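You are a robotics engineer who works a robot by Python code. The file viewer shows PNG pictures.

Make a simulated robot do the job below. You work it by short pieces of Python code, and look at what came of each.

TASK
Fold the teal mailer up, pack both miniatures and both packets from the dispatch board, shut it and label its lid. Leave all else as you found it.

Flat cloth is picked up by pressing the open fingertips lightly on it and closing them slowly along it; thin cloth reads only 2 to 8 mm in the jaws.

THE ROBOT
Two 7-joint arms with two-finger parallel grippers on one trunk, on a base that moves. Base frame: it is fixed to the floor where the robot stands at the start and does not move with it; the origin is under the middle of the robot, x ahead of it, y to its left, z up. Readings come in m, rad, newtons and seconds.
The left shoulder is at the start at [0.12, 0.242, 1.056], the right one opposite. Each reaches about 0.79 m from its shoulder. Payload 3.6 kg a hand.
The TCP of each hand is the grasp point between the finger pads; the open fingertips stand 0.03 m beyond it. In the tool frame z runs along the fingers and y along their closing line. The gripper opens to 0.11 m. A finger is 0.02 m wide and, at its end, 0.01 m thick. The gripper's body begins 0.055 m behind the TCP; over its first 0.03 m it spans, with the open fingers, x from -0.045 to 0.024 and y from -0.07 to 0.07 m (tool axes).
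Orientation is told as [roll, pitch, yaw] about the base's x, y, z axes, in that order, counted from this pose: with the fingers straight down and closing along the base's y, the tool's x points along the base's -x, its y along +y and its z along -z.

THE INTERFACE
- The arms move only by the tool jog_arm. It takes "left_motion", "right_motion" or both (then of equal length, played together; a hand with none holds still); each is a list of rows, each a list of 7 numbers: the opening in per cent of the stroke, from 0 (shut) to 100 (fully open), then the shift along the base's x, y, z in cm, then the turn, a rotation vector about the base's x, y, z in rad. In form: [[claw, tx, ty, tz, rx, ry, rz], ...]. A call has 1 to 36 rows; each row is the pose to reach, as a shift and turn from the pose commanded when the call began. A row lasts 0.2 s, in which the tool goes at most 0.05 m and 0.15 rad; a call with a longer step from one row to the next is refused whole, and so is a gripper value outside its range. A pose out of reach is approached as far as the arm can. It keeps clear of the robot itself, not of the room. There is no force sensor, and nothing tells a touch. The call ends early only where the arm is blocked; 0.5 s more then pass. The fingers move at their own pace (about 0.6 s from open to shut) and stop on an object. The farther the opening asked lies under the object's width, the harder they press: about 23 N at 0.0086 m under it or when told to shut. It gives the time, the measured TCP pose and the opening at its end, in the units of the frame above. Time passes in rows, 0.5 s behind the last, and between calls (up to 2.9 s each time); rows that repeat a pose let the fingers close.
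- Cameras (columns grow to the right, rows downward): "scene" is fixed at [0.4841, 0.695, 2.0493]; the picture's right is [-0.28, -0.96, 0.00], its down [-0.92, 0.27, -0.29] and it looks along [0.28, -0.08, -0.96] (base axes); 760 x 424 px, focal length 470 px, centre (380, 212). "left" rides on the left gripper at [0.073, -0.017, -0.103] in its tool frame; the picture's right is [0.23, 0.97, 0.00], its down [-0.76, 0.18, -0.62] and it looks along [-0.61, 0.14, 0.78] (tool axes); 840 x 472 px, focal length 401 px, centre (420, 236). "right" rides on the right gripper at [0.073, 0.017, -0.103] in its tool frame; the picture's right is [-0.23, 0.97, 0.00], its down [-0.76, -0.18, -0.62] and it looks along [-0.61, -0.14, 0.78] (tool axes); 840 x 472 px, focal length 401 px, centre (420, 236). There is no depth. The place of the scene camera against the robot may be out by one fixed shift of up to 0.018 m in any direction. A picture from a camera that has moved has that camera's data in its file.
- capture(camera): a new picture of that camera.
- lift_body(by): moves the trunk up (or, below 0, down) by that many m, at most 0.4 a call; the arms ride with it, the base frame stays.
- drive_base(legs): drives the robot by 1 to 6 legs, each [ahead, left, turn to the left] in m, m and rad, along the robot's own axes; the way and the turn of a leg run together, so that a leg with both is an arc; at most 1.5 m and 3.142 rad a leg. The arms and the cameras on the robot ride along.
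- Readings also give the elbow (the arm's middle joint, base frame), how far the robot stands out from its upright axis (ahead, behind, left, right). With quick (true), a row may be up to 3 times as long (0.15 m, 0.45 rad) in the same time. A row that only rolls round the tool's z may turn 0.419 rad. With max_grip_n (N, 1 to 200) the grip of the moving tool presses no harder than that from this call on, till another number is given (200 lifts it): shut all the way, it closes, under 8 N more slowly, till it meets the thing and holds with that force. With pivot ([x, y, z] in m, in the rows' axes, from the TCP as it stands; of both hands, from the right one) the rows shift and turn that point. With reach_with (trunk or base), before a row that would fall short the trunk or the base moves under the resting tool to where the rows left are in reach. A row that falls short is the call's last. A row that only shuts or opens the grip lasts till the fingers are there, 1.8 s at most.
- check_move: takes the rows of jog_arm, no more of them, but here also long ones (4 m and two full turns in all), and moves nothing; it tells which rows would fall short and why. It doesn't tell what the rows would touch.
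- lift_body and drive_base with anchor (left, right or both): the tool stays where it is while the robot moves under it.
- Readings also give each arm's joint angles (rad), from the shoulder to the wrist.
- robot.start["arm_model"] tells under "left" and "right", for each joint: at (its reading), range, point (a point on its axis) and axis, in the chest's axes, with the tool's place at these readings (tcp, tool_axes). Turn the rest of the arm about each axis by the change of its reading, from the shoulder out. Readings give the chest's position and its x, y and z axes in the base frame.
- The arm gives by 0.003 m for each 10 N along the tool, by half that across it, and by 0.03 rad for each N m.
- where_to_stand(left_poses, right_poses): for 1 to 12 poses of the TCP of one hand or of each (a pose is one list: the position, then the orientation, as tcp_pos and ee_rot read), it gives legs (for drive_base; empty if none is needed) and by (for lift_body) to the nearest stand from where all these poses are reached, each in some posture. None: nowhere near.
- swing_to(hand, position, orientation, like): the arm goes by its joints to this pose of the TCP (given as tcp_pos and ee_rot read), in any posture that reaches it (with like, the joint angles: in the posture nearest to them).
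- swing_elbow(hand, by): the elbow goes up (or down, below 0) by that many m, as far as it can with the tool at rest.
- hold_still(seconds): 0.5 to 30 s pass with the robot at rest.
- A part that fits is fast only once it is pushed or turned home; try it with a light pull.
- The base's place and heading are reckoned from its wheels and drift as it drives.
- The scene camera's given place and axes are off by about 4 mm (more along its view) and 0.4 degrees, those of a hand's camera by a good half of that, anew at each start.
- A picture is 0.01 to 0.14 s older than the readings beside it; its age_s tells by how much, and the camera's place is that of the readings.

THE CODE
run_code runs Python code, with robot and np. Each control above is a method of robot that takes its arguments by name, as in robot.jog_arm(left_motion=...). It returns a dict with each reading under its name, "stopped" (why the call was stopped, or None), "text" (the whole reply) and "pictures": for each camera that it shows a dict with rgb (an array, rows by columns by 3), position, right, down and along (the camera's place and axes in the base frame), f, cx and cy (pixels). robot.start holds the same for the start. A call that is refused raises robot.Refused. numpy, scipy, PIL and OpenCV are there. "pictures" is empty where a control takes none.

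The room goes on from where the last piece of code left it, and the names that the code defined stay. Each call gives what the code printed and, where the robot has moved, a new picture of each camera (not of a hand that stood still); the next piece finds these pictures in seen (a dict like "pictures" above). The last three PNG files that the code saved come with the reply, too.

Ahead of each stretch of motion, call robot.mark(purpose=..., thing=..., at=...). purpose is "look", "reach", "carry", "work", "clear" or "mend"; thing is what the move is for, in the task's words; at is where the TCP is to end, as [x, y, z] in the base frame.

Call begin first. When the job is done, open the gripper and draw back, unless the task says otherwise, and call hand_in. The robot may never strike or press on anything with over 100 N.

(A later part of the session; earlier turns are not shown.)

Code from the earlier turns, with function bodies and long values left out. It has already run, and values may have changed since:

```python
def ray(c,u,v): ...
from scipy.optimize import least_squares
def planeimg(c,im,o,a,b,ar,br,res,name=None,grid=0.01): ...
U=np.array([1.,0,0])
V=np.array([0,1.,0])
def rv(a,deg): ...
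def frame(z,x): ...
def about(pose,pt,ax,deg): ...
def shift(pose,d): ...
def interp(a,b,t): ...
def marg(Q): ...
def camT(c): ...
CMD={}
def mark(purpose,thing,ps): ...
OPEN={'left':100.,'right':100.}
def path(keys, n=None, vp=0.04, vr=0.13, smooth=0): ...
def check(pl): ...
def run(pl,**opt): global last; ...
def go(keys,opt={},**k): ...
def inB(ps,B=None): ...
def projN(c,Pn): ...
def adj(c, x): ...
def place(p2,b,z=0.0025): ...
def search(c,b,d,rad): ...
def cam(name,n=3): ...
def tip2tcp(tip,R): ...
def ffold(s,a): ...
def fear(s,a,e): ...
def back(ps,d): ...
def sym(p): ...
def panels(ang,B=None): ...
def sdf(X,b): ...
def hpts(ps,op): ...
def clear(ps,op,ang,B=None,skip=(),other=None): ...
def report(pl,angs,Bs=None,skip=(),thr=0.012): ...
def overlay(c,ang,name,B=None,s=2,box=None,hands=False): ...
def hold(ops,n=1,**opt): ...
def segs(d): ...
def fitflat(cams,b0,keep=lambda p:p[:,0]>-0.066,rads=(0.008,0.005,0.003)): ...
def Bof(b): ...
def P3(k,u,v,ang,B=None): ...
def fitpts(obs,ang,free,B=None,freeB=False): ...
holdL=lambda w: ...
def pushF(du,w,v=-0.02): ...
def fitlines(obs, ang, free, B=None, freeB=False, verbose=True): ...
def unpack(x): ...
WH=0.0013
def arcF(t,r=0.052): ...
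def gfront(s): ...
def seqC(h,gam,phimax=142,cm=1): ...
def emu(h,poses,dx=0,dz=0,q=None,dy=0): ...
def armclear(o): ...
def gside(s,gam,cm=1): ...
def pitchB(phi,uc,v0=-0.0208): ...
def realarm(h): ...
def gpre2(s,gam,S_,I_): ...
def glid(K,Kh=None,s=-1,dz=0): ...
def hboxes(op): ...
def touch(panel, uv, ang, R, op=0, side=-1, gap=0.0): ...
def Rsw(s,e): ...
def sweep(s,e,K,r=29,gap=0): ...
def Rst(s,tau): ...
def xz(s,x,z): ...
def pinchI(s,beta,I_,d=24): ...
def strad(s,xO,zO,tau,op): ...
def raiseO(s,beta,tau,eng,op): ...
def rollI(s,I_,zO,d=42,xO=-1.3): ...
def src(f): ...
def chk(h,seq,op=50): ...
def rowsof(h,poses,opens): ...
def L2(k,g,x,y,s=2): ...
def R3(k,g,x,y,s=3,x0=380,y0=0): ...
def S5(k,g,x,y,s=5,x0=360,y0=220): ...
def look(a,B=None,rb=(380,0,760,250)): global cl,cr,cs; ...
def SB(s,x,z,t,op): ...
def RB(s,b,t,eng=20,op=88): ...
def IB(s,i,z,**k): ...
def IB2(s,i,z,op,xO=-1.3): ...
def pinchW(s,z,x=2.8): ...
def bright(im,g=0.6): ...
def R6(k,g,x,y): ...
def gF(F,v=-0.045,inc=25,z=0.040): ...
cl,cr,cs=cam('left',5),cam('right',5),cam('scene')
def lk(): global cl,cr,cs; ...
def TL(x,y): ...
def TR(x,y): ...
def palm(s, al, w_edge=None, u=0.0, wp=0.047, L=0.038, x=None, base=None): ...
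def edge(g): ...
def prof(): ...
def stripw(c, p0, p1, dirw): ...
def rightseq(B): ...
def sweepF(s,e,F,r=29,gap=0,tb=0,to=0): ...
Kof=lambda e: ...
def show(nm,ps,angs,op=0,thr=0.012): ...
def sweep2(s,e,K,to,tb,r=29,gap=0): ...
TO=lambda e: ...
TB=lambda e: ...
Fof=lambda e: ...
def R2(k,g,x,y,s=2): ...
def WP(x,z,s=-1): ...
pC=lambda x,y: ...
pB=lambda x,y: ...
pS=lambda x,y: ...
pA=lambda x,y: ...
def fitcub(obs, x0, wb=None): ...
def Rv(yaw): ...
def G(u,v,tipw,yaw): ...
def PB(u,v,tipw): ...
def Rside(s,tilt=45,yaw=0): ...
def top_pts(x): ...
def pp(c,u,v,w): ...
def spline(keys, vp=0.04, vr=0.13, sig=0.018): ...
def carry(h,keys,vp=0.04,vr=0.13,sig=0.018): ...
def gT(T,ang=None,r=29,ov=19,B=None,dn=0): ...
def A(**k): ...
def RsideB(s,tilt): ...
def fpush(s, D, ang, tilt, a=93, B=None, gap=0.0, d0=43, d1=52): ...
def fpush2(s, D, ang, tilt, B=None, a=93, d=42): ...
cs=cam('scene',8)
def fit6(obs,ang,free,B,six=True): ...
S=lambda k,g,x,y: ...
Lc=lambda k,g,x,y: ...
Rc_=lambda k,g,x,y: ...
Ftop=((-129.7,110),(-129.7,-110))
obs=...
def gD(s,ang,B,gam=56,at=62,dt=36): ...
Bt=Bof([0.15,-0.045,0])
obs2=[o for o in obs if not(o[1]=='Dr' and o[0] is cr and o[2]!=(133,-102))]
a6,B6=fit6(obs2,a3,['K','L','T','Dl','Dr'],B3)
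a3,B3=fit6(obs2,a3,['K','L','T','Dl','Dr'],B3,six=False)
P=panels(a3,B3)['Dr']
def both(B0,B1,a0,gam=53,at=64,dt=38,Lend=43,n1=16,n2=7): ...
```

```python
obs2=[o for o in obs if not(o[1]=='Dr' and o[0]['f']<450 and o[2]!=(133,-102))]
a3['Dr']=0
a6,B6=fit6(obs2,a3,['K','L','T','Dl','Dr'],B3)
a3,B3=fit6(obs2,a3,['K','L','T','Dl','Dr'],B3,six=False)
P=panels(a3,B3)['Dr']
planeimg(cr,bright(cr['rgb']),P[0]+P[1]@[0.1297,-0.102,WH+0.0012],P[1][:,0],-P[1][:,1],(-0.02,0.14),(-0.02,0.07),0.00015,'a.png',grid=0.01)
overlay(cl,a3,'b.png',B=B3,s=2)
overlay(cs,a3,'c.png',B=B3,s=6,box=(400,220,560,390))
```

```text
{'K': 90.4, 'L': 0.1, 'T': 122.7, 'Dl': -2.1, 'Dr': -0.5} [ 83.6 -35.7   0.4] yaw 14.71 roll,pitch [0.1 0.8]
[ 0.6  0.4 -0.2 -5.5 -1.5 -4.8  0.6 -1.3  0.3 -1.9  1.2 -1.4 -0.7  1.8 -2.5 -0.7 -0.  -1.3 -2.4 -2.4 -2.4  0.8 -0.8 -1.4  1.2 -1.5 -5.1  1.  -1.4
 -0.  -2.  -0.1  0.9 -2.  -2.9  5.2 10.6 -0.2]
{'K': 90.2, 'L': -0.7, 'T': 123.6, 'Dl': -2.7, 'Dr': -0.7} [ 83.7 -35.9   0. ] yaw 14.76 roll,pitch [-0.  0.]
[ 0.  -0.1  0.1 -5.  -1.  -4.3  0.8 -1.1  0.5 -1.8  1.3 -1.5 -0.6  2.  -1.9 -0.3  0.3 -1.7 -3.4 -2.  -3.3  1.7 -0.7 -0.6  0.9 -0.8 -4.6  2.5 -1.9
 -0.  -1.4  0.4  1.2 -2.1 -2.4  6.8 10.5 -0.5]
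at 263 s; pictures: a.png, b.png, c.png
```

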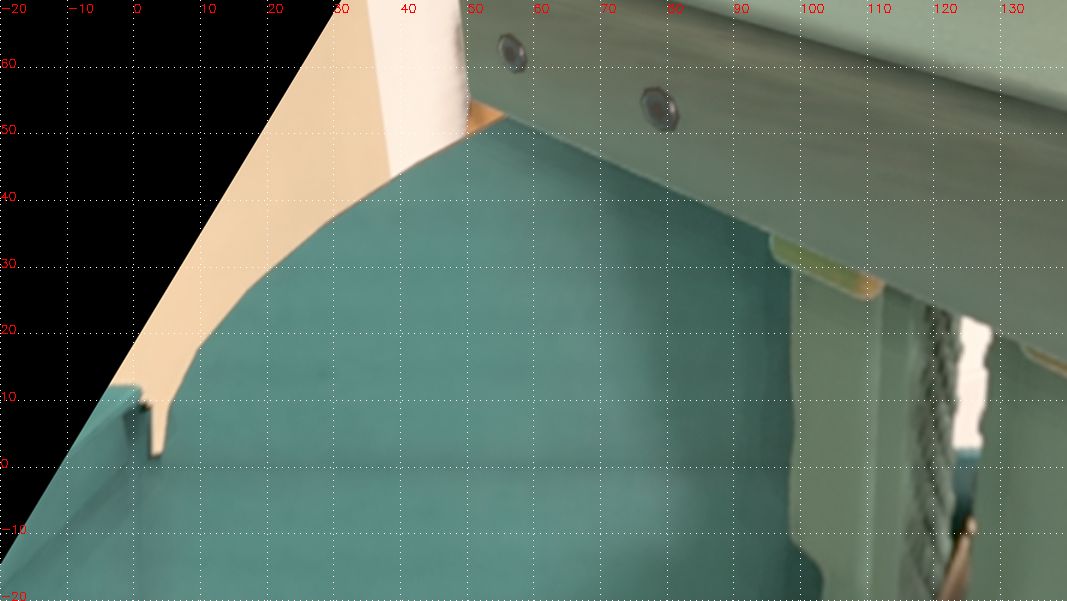

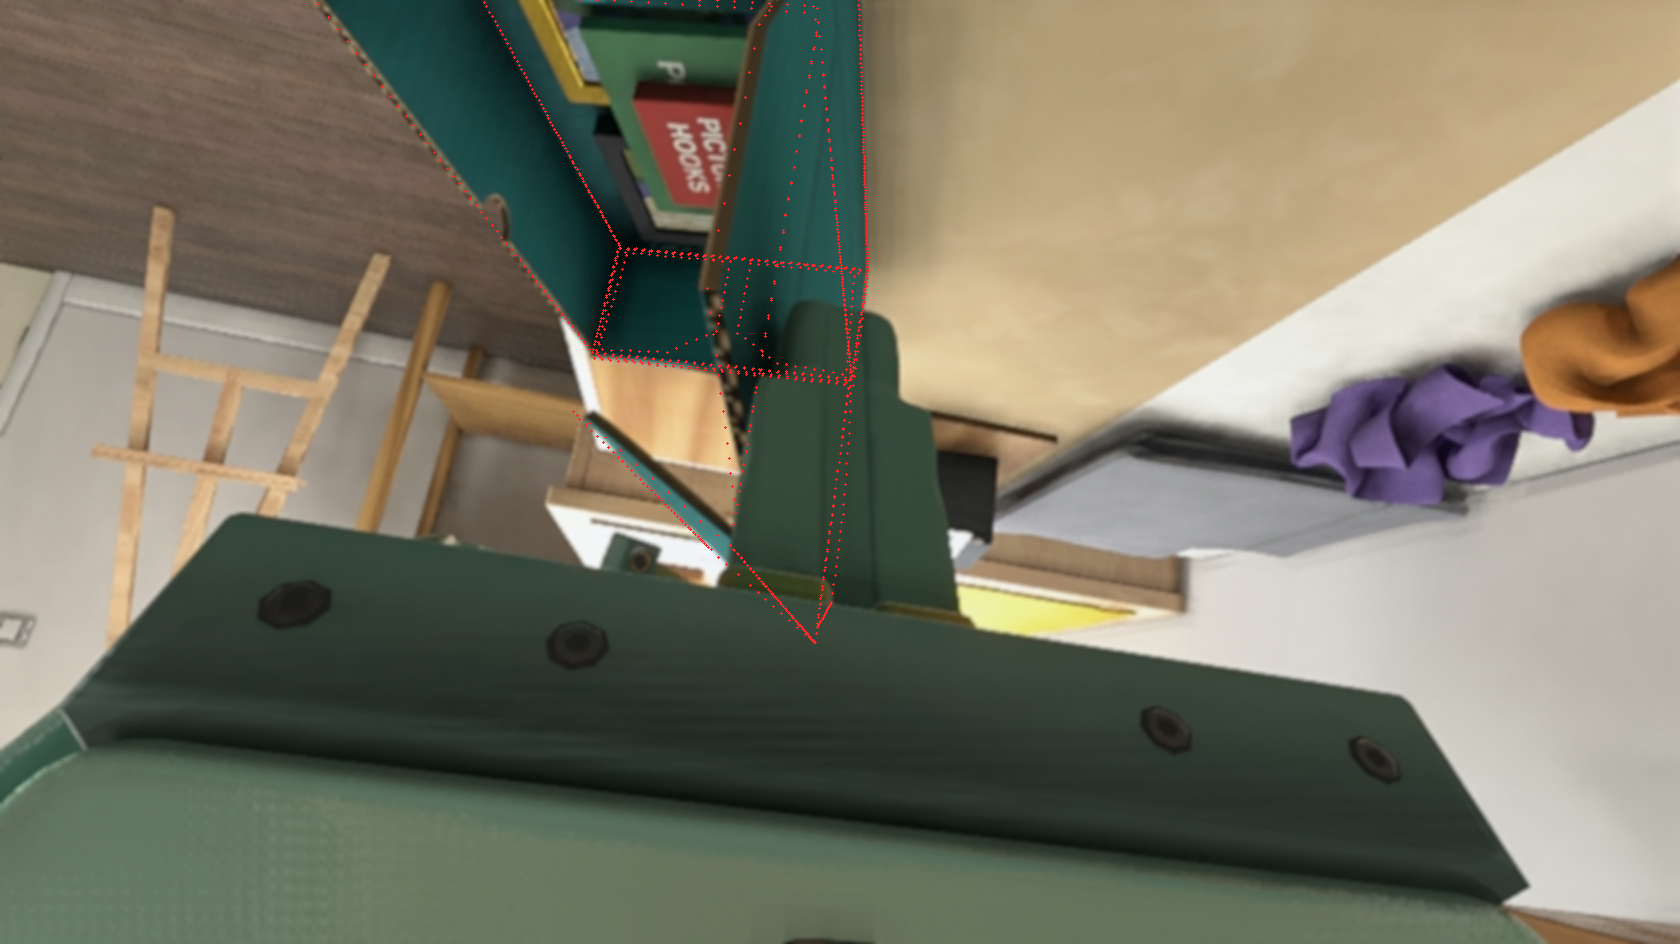

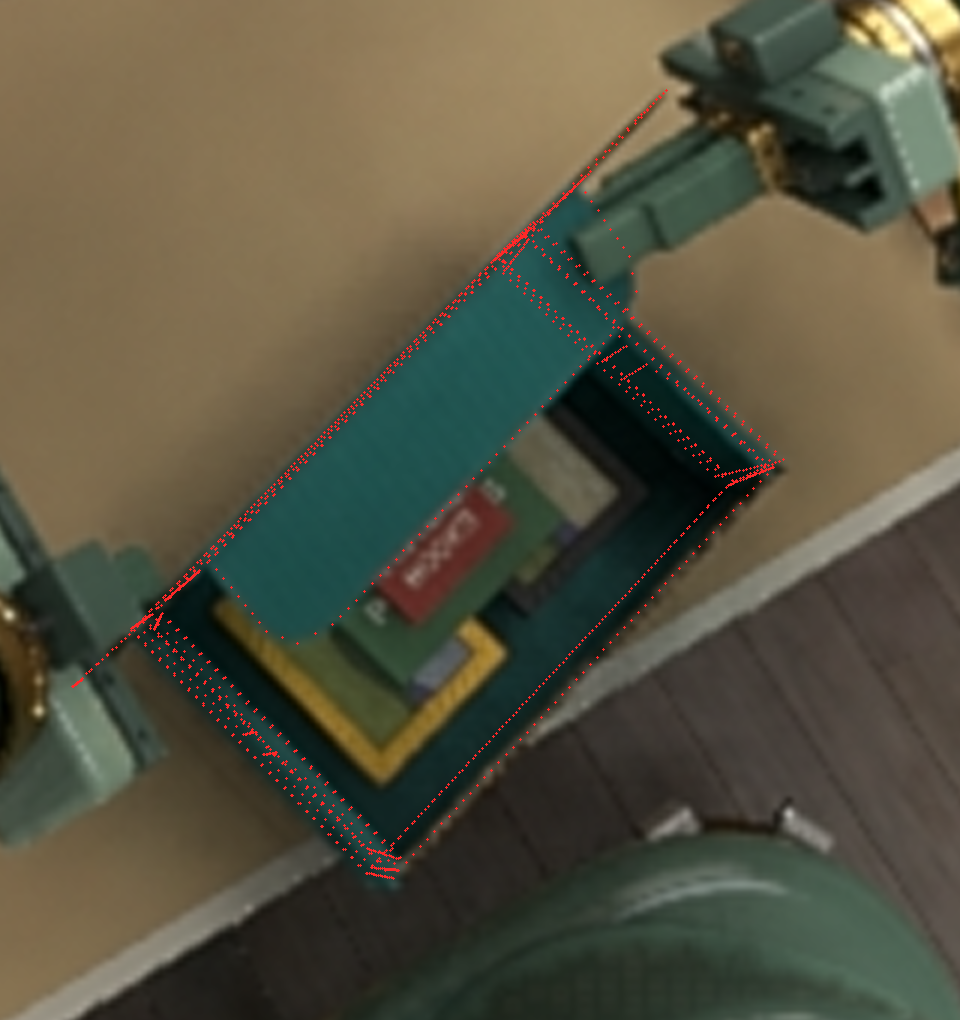

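```python
BX=B3;an=dict(a3);an.update(K=90,L=-0.5,Dl=-1,Dr=0,T=123)
P=panels(an)['T'];cp=P[0]+P[1]@[0.2592,0,WH];cax=-P[1][:,1]
r0=CMD['right'];l0=CMD['left']
rb=[about(r0,cp,cax,-d) for d in (4,12,20,28,36,44,51,55)]
print((rb[-1][0]*1000).round(1),rb[-1][1][:,0].round(2))
gl=gD(1,an,BX,53,64,38);gr_=gD(-1,an,BX,53,64,38);pl_=back(gl,0.06);pr_=back(gr_,0.06)
nb=BX[1][:,0];vb=BX[1][:,1]
# phase 1: right rolls back, left leaves the back of its flap
C0,O0=dict(CMD),dict(OPEN)
la=shift(back(l0,0.03),nb*0.004);lb=(pl_[0]+nb*0.018,interp(l0,pl_,0.7)[1])
p1=path({'left':spline([(l0,0),(la,0),(lb,10),(pl_,28)],sig=0.01)},n=9)
p1['right']=(rb+[rb[-1]],[5]*8+[20])
report(p1,[A(T=t) for t in (119,111,103,95,87,79,72,68,66)],thr=0.012)
CMD['right']=rb[-1];OPEN['right']=20
r1=back(rb[-1],0.032);r2=(r1[0]-vb*0.03+[0.012,0,0.008],interp(r1,pr_,0.4)[1])
p2=carry('right',[(r1,20),(r2,24),(pr_,28)],sig=0.008,vp=0.025)
CMD.update(C0);OPEN.update(O0)
report(p2,A(T=64),thr=0.02)
for h,ps in (('left',p1['left'][0]+[gl]),('right',rb+p2['right'][0]+[gr_])):
    o=emu(h,ps);Q=np.array([x[0] for x in o]);print(h,'err %.4f'%max(x[1] for x in o),'marg %.2f'%marg(Q).min(),Q[-1].round(2),{k:v[0] for k,v in armclear(o).items() if v[0]<0.08})
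for i,(p,o_) in enumerate(zip(*p1['left'])): print(i,round(clear(p,o_,an)['Dl'][0]*1000,1),end='; ')
```

```text
[ 152.2 -128.6  201.6] [-0.93 -0.04  0.35]
left 9 {'L': (10.9, 'tip-', 0), 'Dl': (4.3, 'tip-', 0)}
right 9 {'L': (-0.1, 'tip-', 0), 'T': (-4.1, 'tip+', 1), 'Dr': (3.8, 'tip-', 0)}
right 19 {'L': (13.1, 'tip+', 0), 'T': (2.8, 'tip+', 0), 'Dr': (10.6, 'tip-', 10)}
left err 0.0000 marg 0.65 [ 0.84  0.98 -1.11  1.79  1.86 -1.11 -0.45] {}
right err 0.0000 marg 0.42 [ 0.82  0.16 -0.4   1.09  1.79 -2.14 -0.7 ] {}
0 4.3; 1 7.2; 2 10.1; 3 10.1; 4 9.9; 5 13.9; 6 17.5; 7 19.7; 8 22.9;
at 263 s; pictures: none, as the robot has not moved
```

```python
rb=[about(r0,cp-[0,0,0.0012],cax,-d) for d in (4,12,20,28,36,44,51,55)]
p1['right']=(rb+[rb[-1]],[5]*8+[20])
mark('mend','tuck flap and left flap of the mailer lid',rb[-1])
run(p1)
an.update(T=65)
look(an,rb=None)
```

```text
left t 265.6 [102.3 169.2 200.8] err mm [ 1.1 -0.3  0.4] deg [-0.   0.1  0.3] open 0.0307 q [ 0.9   1.12 -1.08  1.87  2.   -1.17 -0.45] elbow [-0.16  0.44  0.38]
right t 265.6 [ 153.8 -128.5  201.7] err mm [ 0.7 -0.2  0.6] deg [ 0.1 -0.2 -0.2] open 0.0221 q [ 0.6   0.21 -0.3   1.22  2.26 -1.82  1.07] elbow [-0.11 -0.36  0.23]
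at 266 s; pictures: scene, right, left, a.png, b.png, c.png
```

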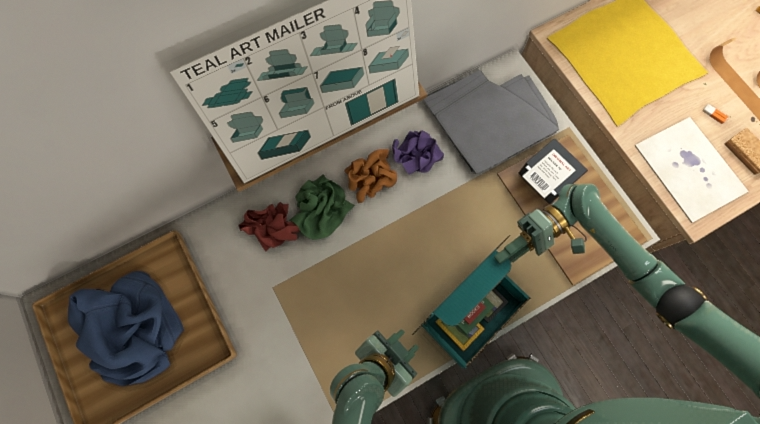

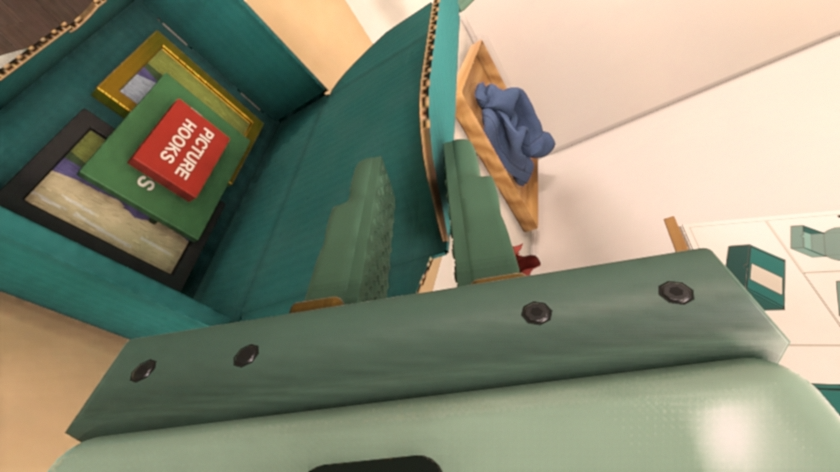

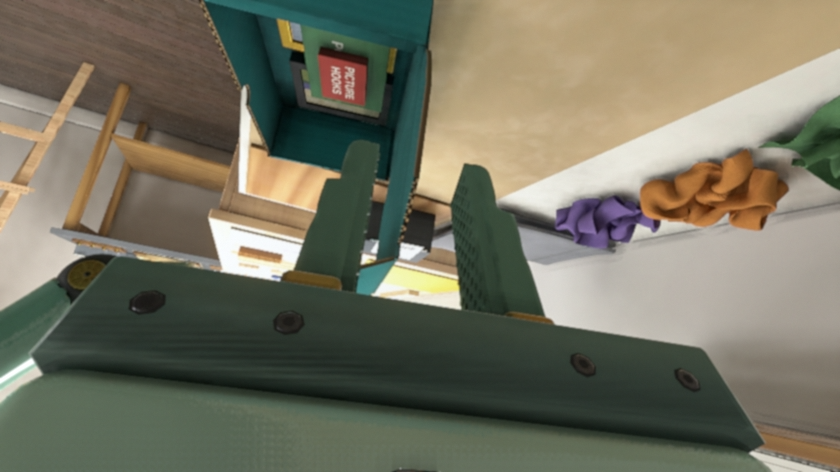

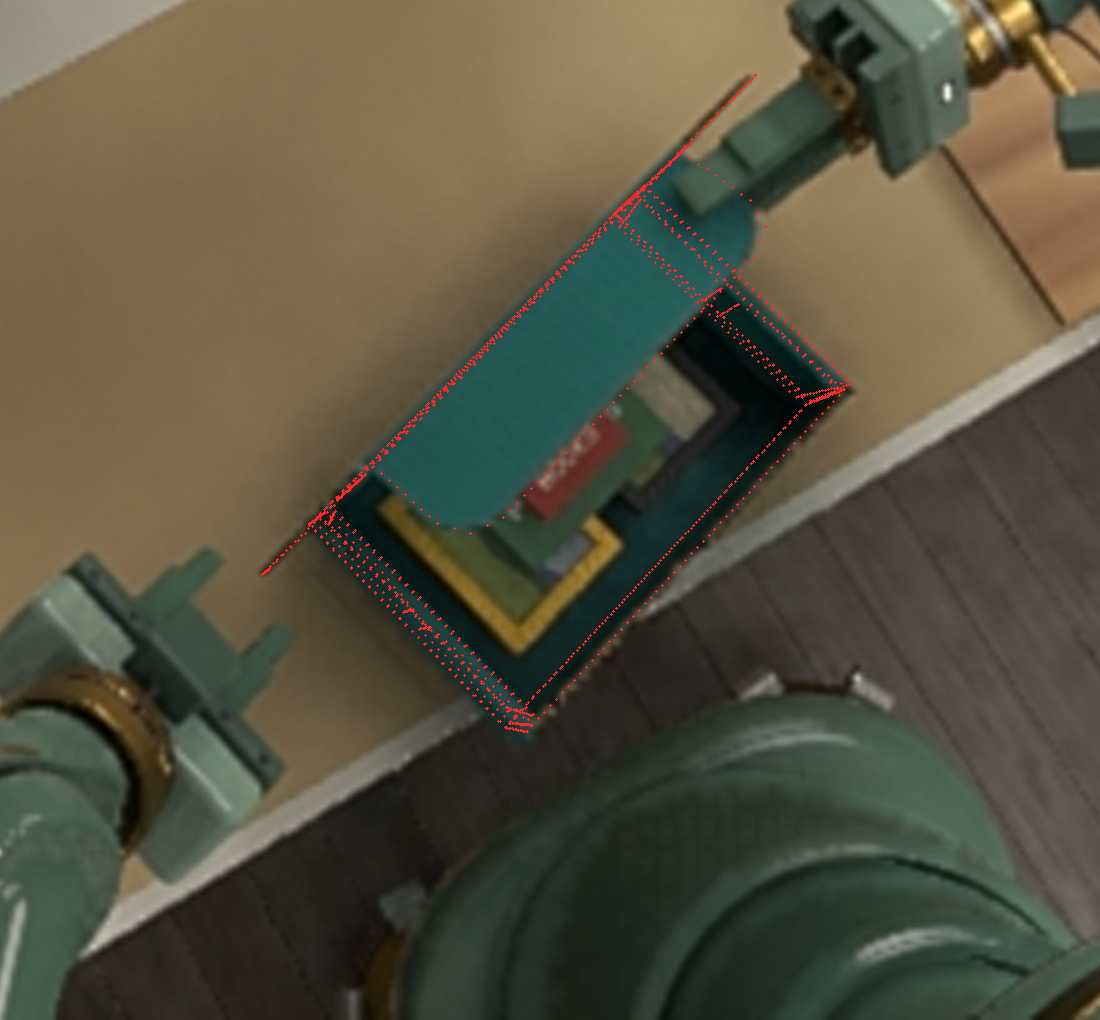

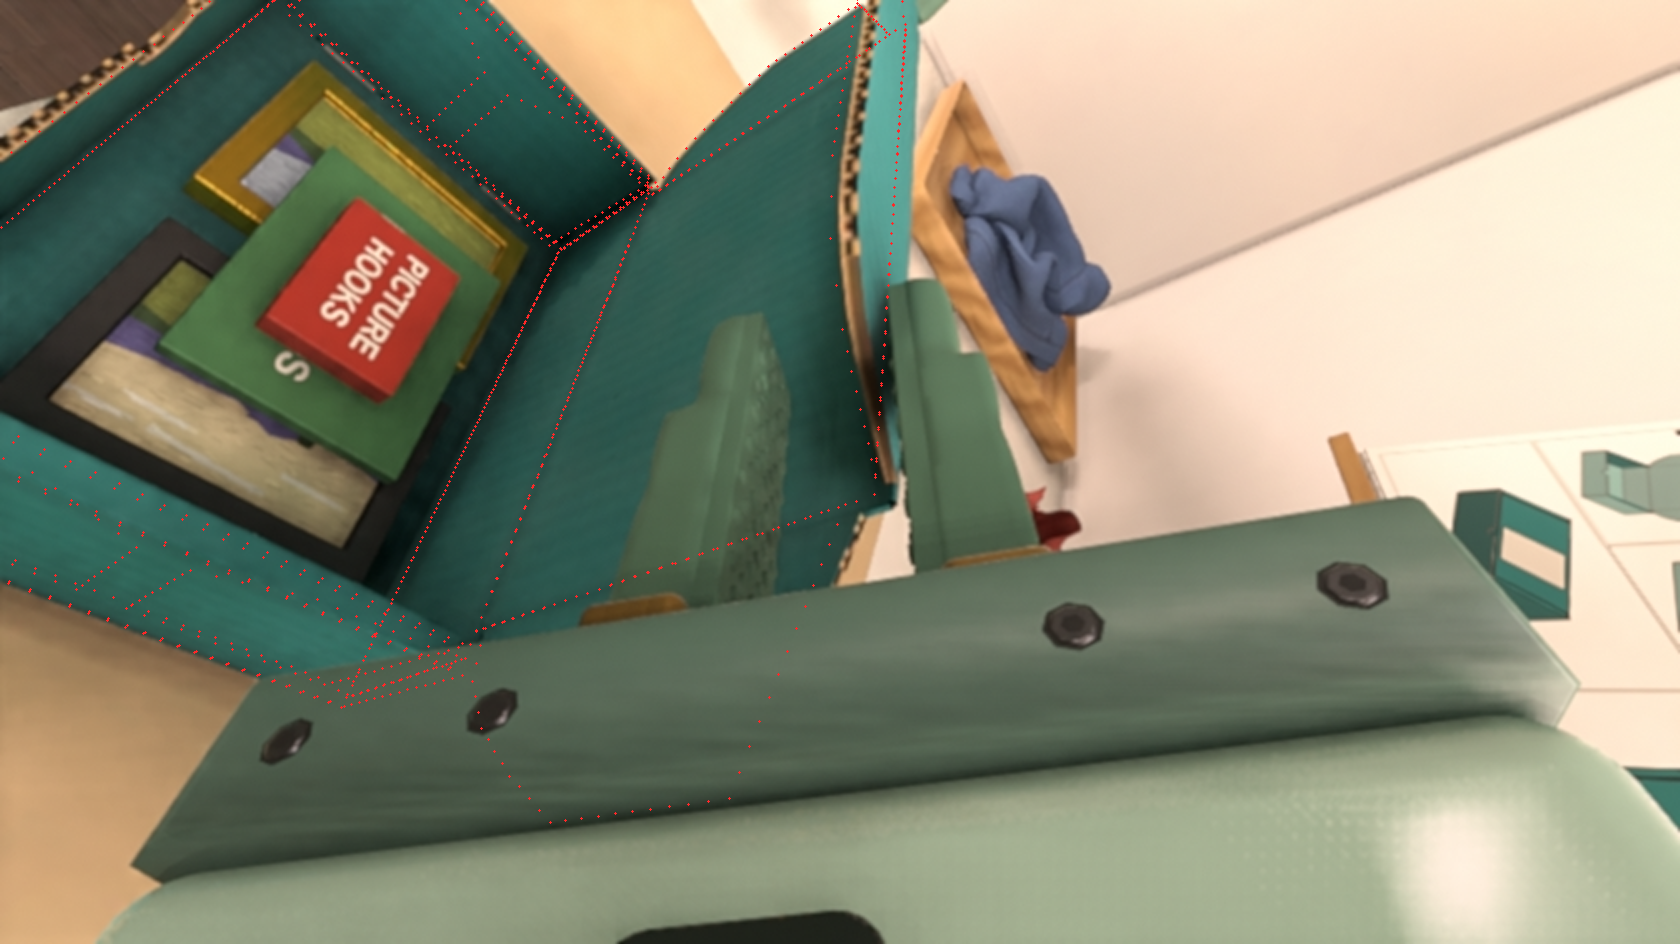

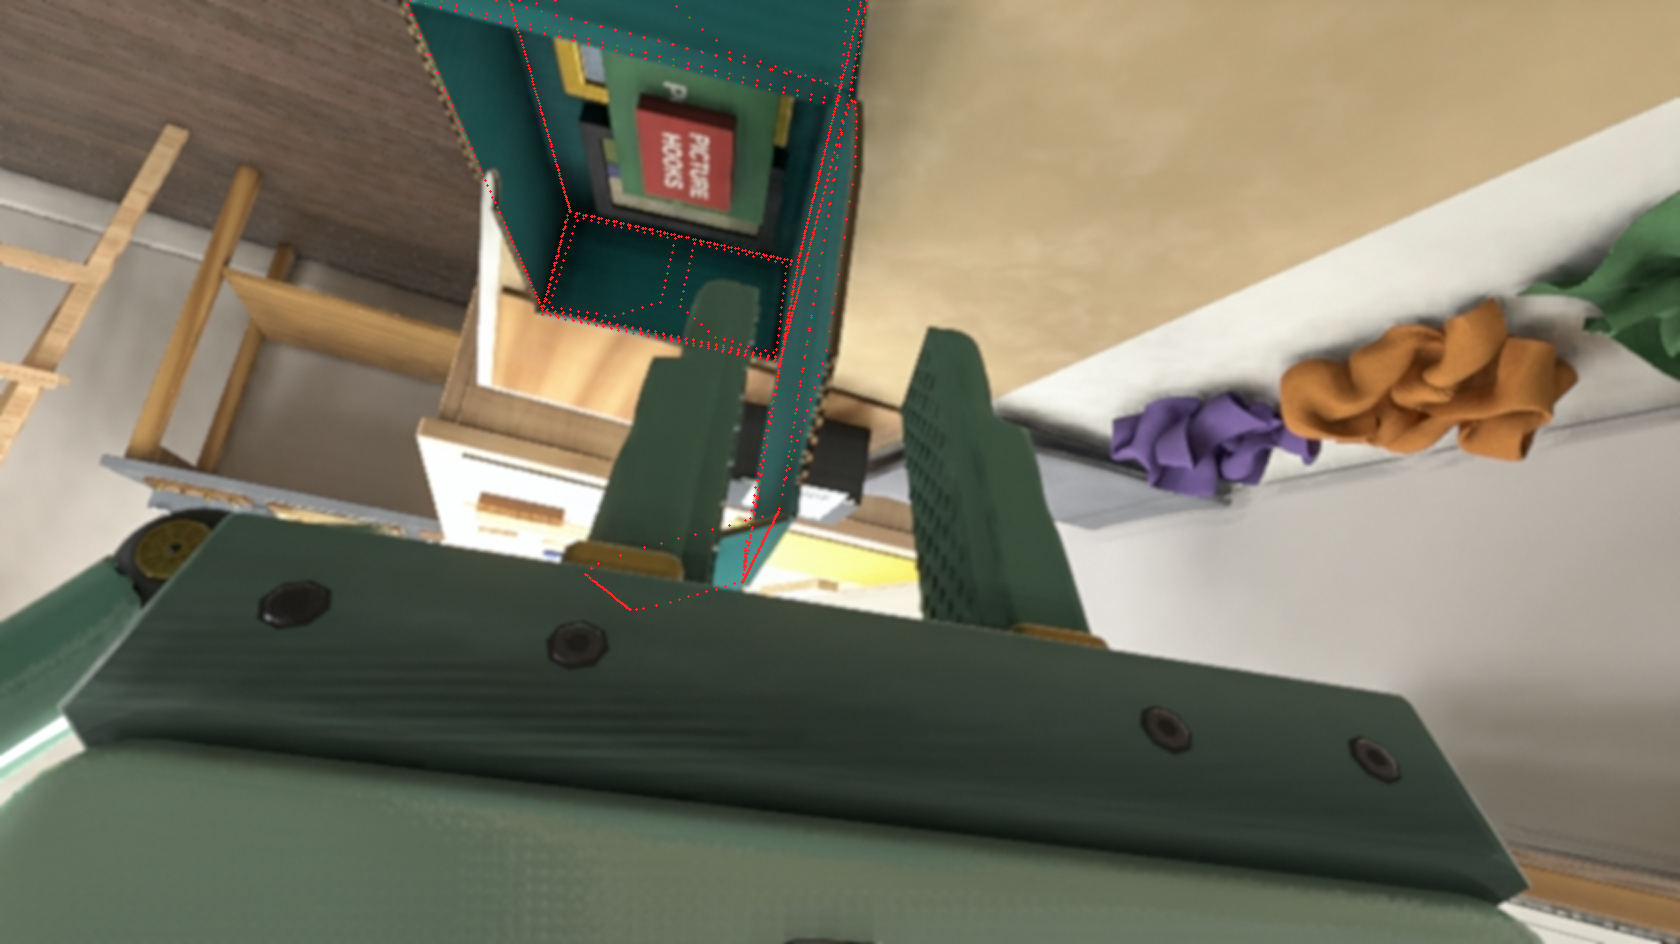

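```python
an.update(T=62,K=89.5,L=-0.7)
r1=back(CMD['right'],0.032);r2=(r1[0]-vb*0.03+[0.012,0,0.008],interp(r1,pr_,0.4)[1])
p2=carry('right',[(r1,20),(r2,24),(pr_,28)],sig=0.008,vp=0.025)
report(p2,an,thr=0.02)
mark('reach','right flap of the mailer lid',gr_)
run(p2)
look(an,rb=None)
```

```text
right 19 {'L': (13.5, 'tip+', 0), 'T': (0.5, 'tip+', 0), 'Dr': (10.5, 'tip-', 11)}
right t 270.3 [ 199.5 -205.9  200.8] err mm [0.9 0.5 0.4] deg [0.1 0.2 0.2] open 0.0303 q [ 0.86  0.15 -0.23  1.12  1.92 -2.46 -0.51] elbow [-0.05 -0.35  0.29]
at 270 s; pictures: scene, right, a.png, b.png, c.png
```

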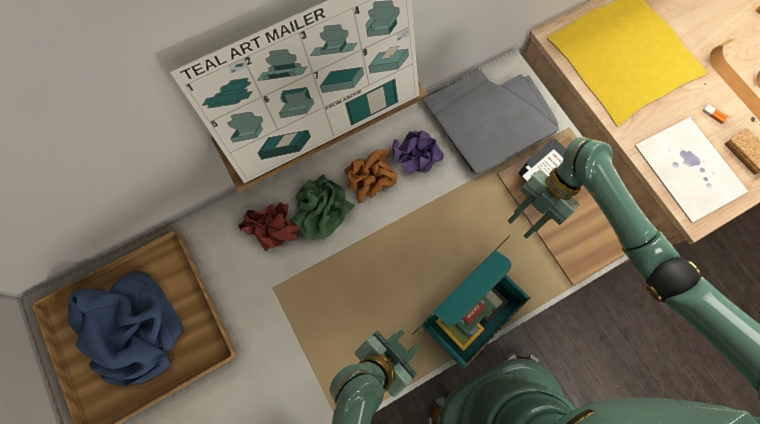

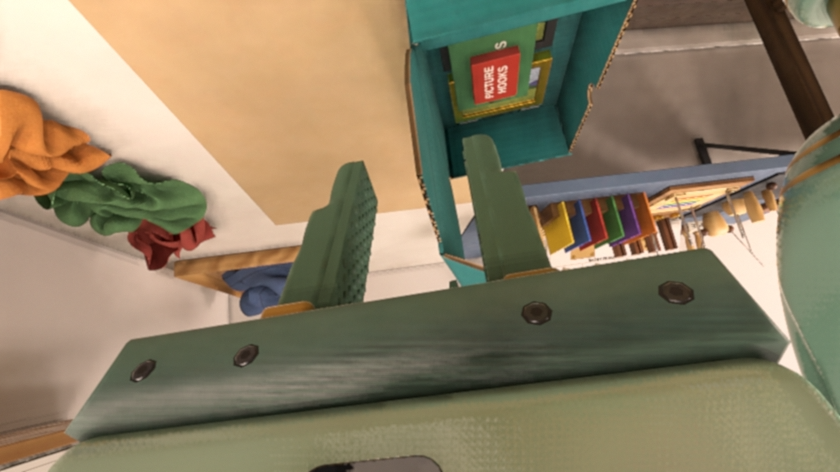

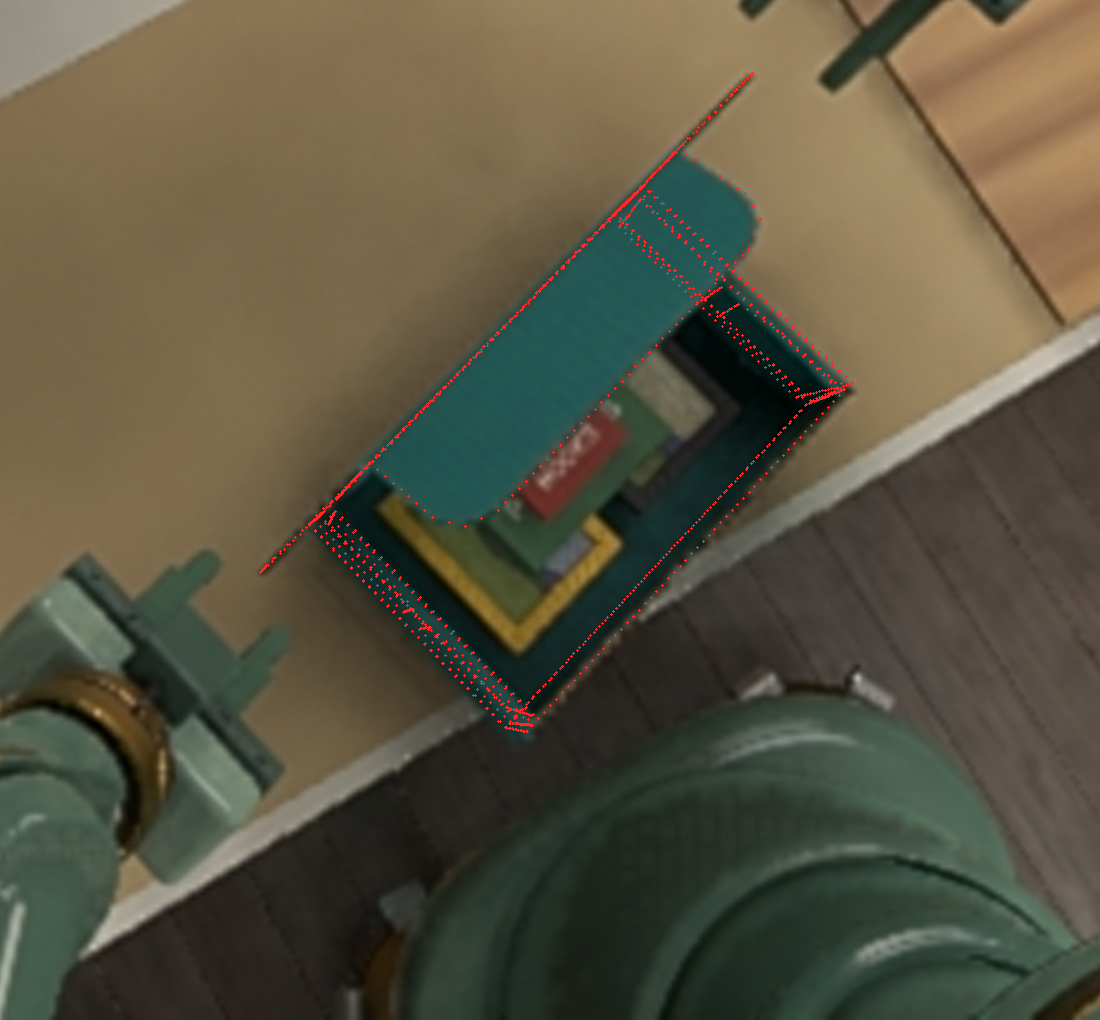

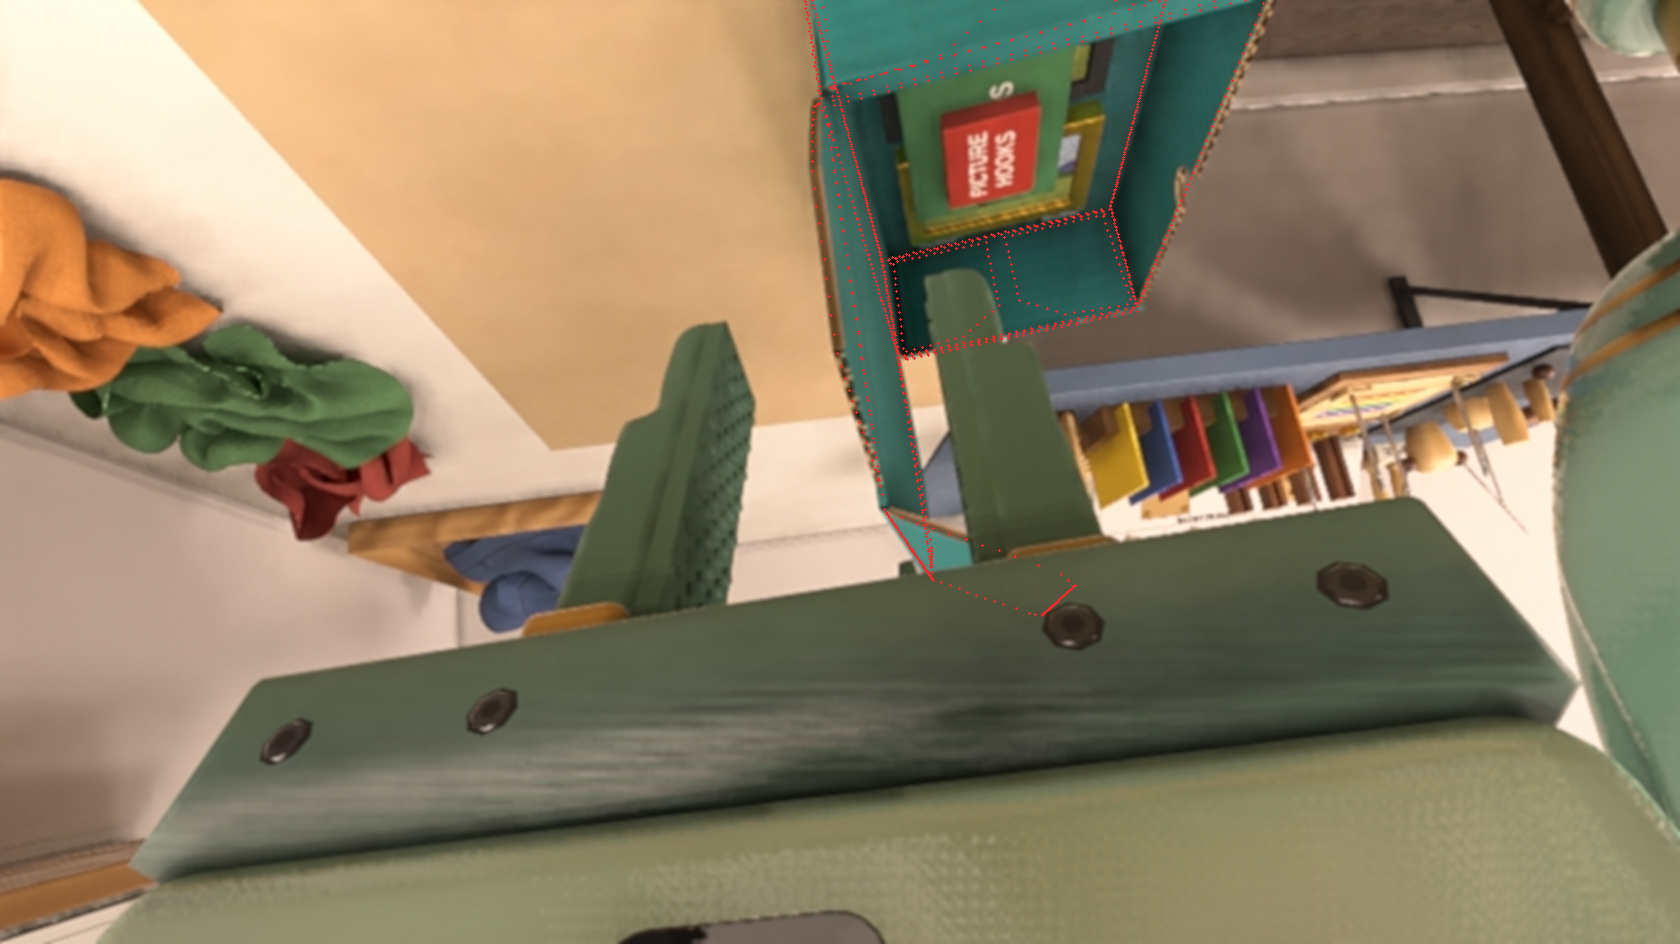

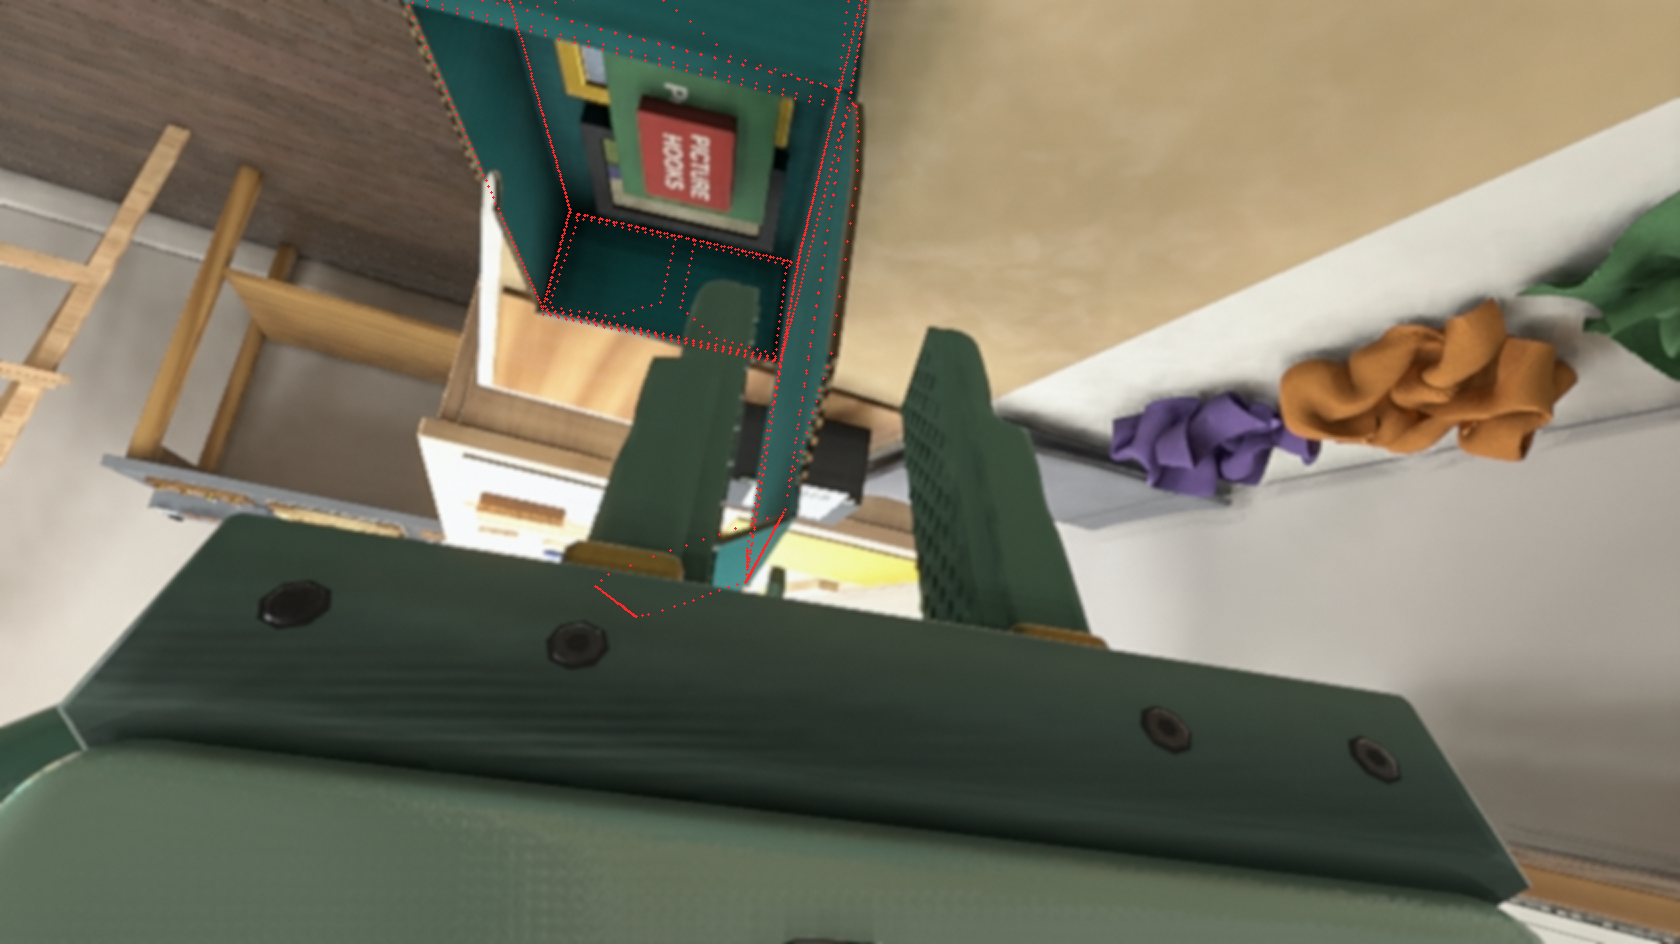

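```python
an.update(Dl=-1,Dr=0,K=89.5,L=-0.5)
gl=gD(1,an,BX,53,64,38);gr_=gD(-1,an,BX,53,64,38)
pl=path({'left':[(gl,20)],'right':[(gr_,20)]},vp=0.02)
for h,g in (('left',gl),('right',gr_)): pl[h][0].append(g);pl[h][1].append(0)
report(pl,an,thr=0.015)
mark('reach','side flaps of the mailer lid',gr_)
run(pl,max_grip_n=16)
look(an,rb=None)
```

```text
left 6 {'Dl': (-1.1, 'tip+', 5)}
right 6 {'Dr': (-1.1, 'fin-', 5)}
left t 273.3 [111.4 135.4 152.6] err mm [0.8 0.7 0.2] deg [-0.2  0.1  0.3] open 0.0024 q [ 0.85  0.98 -1.12  1.78  1.87 -1.11 -0.46] elbow [-0.14  0.42  0.35]
right t 273.3 [ 192.5 -170.8  152.7] err mm [2.3 0.4 0.3] deg [0.  0.3 0.3] open 0.0025 q [ 0.8   0.04 -0.19  1.06  1.68 -2.31 -0.67] elbow [-0.06 -0.32  0.27]
at 273 s; pictures: scene, right, left, a.png, b.png, c.png
```

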